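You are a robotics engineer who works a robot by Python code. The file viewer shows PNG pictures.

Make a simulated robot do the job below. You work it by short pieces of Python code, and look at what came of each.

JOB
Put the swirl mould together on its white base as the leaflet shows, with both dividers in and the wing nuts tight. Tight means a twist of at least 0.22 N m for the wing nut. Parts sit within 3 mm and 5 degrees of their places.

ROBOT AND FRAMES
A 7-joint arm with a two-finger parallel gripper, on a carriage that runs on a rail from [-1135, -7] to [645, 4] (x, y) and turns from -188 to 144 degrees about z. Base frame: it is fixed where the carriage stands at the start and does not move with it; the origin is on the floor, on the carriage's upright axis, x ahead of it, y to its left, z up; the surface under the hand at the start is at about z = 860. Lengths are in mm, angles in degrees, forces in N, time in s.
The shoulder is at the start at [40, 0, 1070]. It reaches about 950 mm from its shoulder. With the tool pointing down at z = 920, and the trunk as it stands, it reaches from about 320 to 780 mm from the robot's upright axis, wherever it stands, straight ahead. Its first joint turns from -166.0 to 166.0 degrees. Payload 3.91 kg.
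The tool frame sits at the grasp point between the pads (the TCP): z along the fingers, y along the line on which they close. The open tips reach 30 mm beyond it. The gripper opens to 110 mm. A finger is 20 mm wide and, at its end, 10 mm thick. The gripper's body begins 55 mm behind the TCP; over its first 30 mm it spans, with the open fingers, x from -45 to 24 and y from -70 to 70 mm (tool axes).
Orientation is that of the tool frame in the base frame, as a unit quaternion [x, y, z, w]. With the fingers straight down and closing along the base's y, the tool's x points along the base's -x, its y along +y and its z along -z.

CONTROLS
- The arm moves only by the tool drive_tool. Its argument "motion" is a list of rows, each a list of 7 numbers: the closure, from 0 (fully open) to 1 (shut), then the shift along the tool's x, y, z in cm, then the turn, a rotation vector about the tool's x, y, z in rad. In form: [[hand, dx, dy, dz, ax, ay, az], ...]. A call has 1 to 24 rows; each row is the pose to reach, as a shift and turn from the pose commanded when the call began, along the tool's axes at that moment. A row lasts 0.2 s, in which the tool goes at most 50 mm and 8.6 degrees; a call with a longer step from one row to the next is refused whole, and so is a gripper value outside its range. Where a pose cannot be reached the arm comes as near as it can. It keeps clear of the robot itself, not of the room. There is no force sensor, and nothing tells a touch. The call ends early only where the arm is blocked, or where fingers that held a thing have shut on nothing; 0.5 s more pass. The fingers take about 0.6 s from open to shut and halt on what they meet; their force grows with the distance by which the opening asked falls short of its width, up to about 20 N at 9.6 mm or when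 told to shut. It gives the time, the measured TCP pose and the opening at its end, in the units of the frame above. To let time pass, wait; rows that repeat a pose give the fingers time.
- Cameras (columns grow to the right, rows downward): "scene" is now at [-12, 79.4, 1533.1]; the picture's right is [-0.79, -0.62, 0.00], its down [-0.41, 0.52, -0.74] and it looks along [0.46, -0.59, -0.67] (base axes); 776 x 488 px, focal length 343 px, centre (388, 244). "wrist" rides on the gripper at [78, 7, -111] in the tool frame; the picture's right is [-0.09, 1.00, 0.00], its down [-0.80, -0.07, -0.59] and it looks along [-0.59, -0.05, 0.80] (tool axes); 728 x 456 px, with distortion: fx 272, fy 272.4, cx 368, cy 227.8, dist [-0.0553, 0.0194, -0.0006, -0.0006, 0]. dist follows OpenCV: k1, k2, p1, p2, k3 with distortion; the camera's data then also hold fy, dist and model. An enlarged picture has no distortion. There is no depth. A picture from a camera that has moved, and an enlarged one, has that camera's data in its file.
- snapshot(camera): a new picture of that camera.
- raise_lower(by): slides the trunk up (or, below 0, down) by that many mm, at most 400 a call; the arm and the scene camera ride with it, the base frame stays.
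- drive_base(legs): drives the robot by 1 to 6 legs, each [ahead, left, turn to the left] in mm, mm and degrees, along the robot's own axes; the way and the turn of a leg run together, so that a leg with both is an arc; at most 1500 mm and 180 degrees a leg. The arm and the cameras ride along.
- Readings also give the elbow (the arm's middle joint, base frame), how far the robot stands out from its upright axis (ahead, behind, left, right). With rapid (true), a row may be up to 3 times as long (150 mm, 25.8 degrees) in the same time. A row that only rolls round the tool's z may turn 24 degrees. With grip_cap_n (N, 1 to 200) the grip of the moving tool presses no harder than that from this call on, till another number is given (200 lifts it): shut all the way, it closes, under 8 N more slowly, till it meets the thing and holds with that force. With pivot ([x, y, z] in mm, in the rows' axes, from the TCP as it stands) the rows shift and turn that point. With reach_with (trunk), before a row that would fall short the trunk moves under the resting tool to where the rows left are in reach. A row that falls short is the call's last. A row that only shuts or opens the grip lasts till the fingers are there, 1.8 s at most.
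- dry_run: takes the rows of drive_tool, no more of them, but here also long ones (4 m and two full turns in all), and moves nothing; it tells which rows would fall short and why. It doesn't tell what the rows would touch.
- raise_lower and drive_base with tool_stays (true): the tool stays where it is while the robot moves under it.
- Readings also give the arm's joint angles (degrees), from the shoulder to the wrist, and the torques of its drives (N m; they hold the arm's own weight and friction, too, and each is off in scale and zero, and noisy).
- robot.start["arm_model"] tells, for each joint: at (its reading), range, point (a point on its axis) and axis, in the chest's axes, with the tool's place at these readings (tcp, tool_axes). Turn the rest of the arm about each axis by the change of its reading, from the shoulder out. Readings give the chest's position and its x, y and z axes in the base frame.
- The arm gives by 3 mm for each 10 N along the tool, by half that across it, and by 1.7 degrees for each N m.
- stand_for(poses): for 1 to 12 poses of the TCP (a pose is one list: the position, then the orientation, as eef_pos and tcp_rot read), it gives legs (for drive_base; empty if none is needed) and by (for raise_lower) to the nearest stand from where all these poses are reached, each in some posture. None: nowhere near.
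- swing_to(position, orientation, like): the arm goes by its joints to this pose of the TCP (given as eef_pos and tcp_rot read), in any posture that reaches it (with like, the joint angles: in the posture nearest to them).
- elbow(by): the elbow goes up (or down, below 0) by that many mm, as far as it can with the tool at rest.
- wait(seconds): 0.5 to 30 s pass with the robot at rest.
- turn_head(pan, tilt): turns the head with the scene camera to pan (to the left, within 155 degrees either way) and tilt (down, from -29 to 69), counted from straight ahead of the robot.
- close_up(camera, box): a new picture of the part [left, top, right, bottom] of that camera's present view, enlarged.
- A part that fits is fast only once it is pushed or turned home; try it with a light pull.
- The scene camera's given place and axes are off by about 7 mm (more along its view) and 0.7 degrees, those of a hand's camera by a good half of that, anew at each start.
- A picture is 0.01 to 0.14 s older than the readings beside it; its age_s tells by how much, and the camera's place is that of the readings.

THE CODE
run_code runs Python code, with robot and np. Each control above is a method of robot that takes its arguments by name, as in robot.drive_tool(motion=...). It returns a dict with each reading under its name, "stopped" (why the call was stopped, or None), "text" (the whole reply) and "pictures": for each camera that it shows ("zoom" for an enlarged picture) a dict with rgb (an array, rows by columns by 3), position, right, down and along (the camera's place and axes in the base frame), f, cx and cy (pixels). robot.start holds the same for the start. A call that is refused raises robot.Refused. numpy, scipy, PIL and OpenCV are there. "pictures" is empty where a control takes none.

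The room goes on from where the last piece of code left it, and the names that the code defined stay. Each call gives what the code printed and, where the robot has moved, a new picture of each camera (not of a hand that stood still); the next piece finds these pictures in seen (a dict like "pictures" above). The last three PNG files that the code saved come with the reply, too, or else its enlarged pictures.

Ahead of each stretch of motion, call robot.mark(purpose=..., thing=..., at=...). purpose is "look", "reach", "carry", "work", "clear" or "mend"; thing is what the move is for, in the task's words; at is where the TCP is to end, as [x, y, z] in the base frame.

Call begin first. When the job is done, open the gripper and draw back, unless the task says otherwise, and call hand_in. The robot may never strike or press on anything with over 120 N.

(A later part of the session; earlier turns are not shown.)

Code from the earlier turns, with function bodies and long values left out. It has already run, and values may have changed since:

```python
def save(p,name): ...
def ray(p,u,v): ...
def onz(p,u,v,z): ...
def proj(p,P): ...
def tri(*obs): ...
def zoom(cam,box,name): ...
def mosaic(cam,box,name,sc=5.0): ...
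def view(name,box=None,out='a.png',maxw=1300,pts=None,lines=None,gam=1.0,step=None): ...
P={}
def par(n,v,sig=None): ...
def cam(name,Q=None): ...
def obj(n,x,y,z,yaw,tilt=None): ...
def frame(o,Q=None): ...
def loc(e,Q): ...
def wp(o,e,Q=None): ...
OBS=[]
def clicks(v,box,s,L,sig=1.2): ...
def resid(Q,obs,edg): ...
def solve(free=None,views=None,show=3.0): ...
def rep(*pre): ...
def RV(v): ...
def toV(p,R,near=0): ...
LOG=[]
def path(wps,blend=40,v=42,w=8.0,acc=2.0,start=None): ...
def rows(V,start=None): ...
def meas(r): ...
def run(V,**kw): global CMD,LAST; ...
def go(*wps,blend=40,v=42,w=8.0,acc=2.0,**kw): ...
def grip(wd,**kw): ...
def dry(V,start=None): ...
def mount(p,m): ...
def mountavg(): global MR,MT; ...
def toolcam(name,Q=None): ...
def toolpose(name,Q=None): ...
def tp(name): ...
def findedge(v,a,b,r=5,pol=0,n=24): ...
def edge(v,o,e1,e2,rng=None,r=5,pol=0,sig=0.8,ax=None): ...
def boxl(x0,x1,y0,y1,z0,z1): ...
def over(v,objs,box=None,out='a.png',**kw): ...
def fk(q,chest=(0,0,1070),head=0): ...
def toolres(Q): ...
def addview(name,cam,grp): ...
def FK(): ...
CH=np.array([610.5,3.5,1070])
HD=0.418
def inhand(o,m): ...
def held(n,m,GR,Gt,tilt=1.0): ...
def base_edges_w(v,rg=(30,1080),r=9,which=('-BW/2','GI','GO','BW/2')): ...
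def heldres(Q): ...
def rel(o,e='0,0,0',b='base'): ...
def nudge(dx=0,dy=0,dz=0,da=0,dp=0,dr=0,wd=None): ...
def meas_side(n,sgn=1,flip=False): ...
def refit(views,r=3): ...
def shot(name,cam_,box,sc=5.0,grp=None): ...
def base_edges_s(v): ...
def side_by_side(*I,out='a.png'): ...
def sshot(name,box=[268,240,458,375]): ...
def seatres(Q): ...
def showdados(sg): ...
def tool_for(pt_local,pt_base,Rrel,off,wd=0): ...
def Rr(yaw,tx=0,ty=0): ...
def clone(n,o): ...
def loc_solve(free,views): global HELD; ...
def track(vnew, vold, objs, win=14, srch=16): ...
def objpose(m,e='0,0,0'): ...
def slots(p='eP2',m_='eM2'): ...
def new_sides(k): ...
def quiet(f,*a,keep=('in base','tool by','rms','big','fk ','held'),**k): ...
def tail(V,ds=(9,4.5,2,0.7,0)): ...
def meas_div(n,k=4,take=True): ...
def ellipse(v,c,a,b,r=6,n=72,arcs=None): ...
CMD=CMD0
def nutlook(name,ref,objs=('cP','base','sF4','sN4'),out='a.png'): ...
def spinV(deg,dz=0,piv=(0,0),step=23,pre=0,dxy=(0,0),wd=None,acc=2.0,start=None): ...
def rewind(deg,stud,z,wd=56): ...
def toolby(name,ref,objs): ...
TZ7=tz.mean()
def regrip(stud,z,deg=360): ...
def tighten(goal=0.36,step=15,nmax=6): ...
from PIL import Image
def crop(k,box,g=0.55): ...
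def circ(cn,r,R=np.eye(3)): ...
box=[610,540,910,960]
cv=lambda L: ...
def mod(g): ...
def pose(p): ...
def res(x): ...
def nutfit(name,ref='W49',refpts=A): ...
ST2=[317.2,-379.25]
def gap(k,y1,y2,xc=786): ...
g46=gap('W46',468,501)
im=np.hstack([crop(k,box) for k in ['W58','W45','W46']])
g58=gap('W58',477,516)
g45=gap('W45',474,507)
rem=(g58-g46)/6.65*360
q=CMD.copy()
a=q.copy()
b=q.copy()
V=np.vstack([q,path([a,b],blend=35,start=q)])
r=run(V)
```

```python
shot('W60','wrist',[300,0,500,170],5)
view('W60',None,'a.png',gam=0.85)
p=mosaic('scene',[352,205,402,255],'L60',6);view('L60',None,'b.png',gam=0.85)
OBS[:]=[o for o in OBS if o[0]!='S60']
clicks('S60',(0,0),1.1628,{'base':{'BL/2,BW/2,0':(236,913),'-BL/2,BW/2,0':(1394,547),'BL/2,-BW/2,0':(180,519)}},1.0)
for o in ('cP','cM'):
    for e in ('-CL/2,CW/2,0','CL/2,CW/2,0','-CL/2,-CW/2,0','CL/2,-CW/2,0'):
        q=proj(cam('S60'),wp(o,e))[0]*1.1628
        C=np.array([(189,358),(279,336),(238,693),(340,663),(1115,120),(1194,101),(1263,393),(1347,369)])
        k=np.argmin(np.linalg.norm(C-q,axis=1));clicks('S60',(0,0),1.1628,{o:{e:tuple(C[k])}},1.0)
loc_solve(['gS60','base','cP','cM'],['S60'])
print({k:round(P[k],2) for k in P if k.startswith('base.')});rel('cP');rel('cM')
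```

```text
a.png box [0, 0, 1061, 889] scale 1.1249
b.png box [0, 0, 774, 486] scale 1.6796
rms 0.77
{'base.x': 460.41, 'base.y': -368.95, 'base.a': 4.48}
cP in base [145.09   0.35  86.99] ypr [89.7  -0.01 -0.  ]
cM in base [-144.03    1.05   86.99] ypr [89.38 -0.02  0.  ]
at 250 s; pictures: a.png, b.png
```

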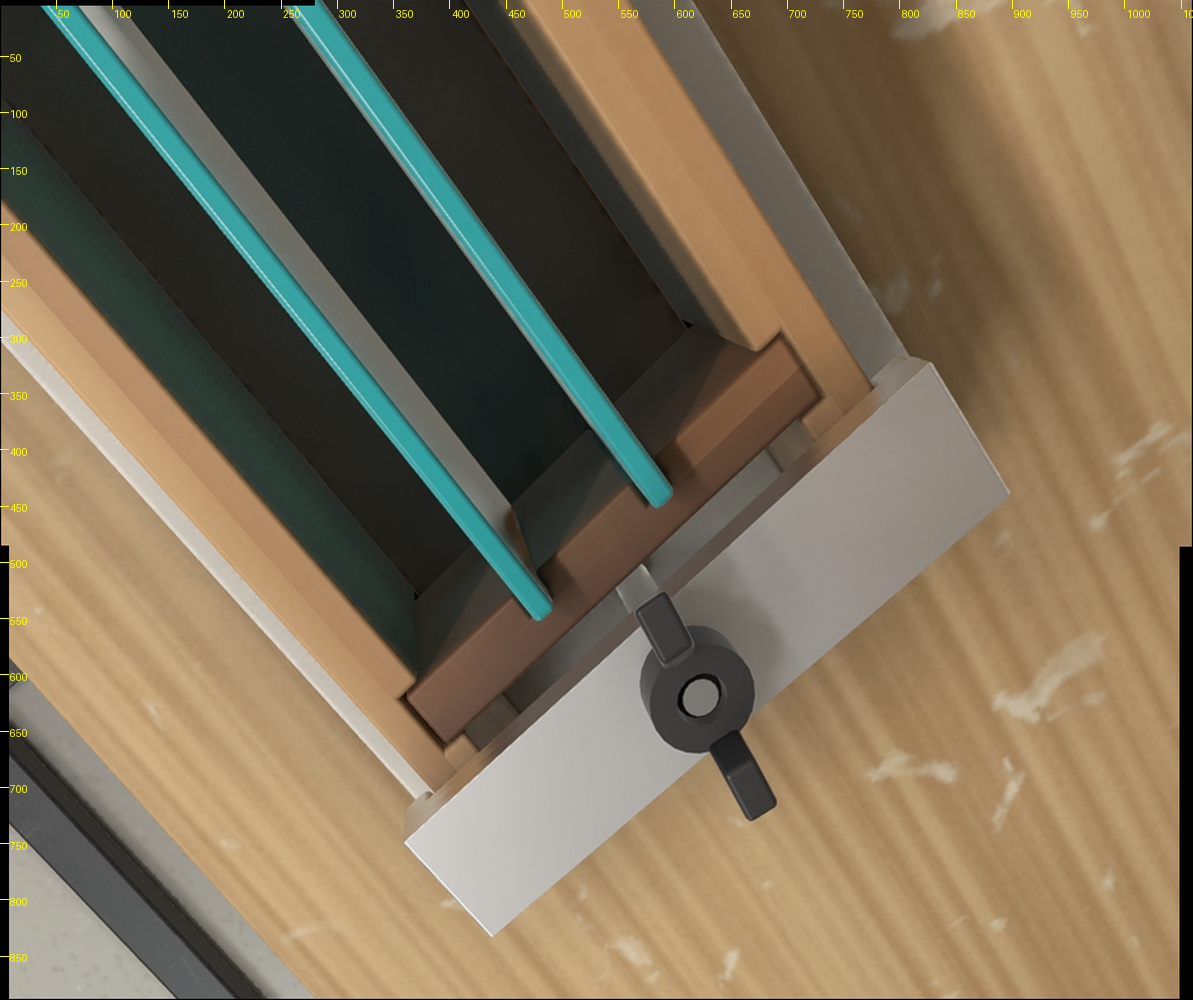

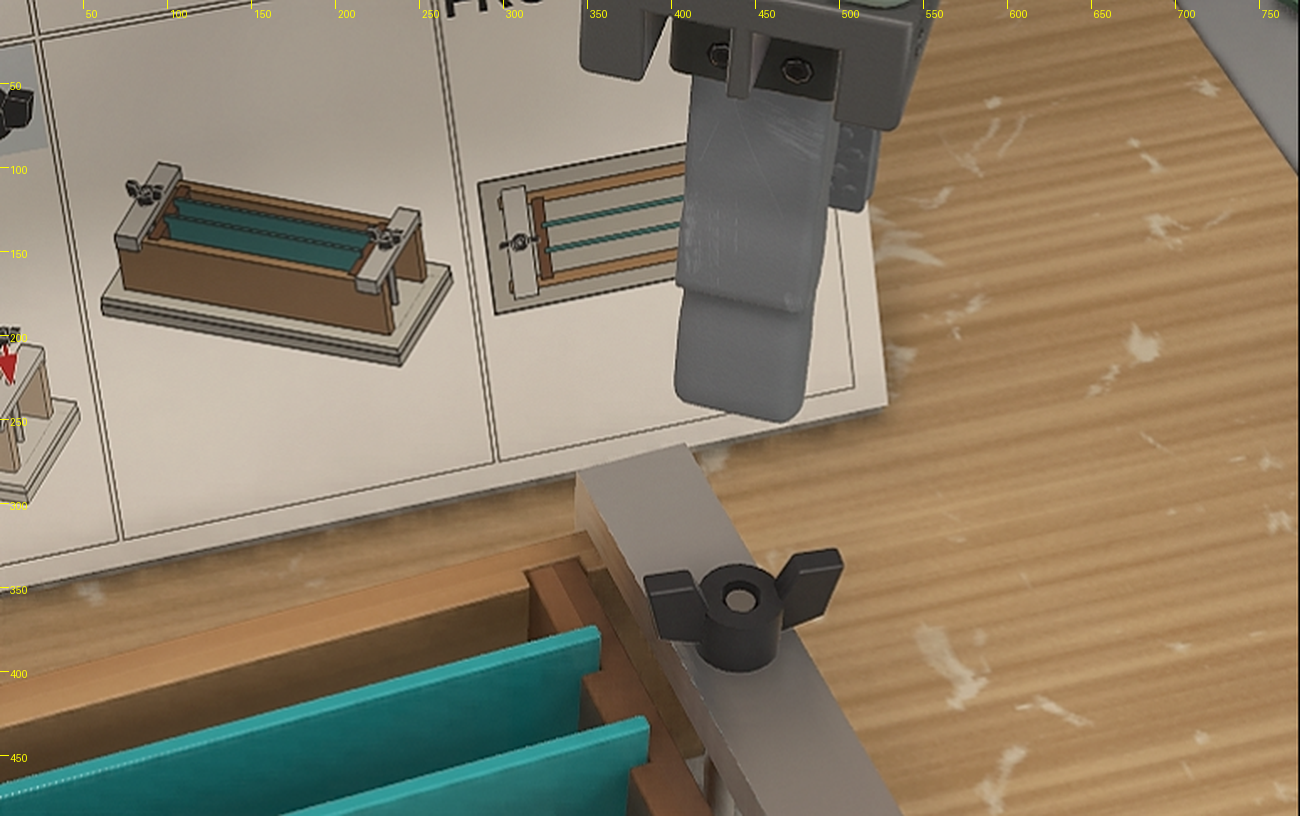

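Request:
hand_in()

```text
Handed in.
```

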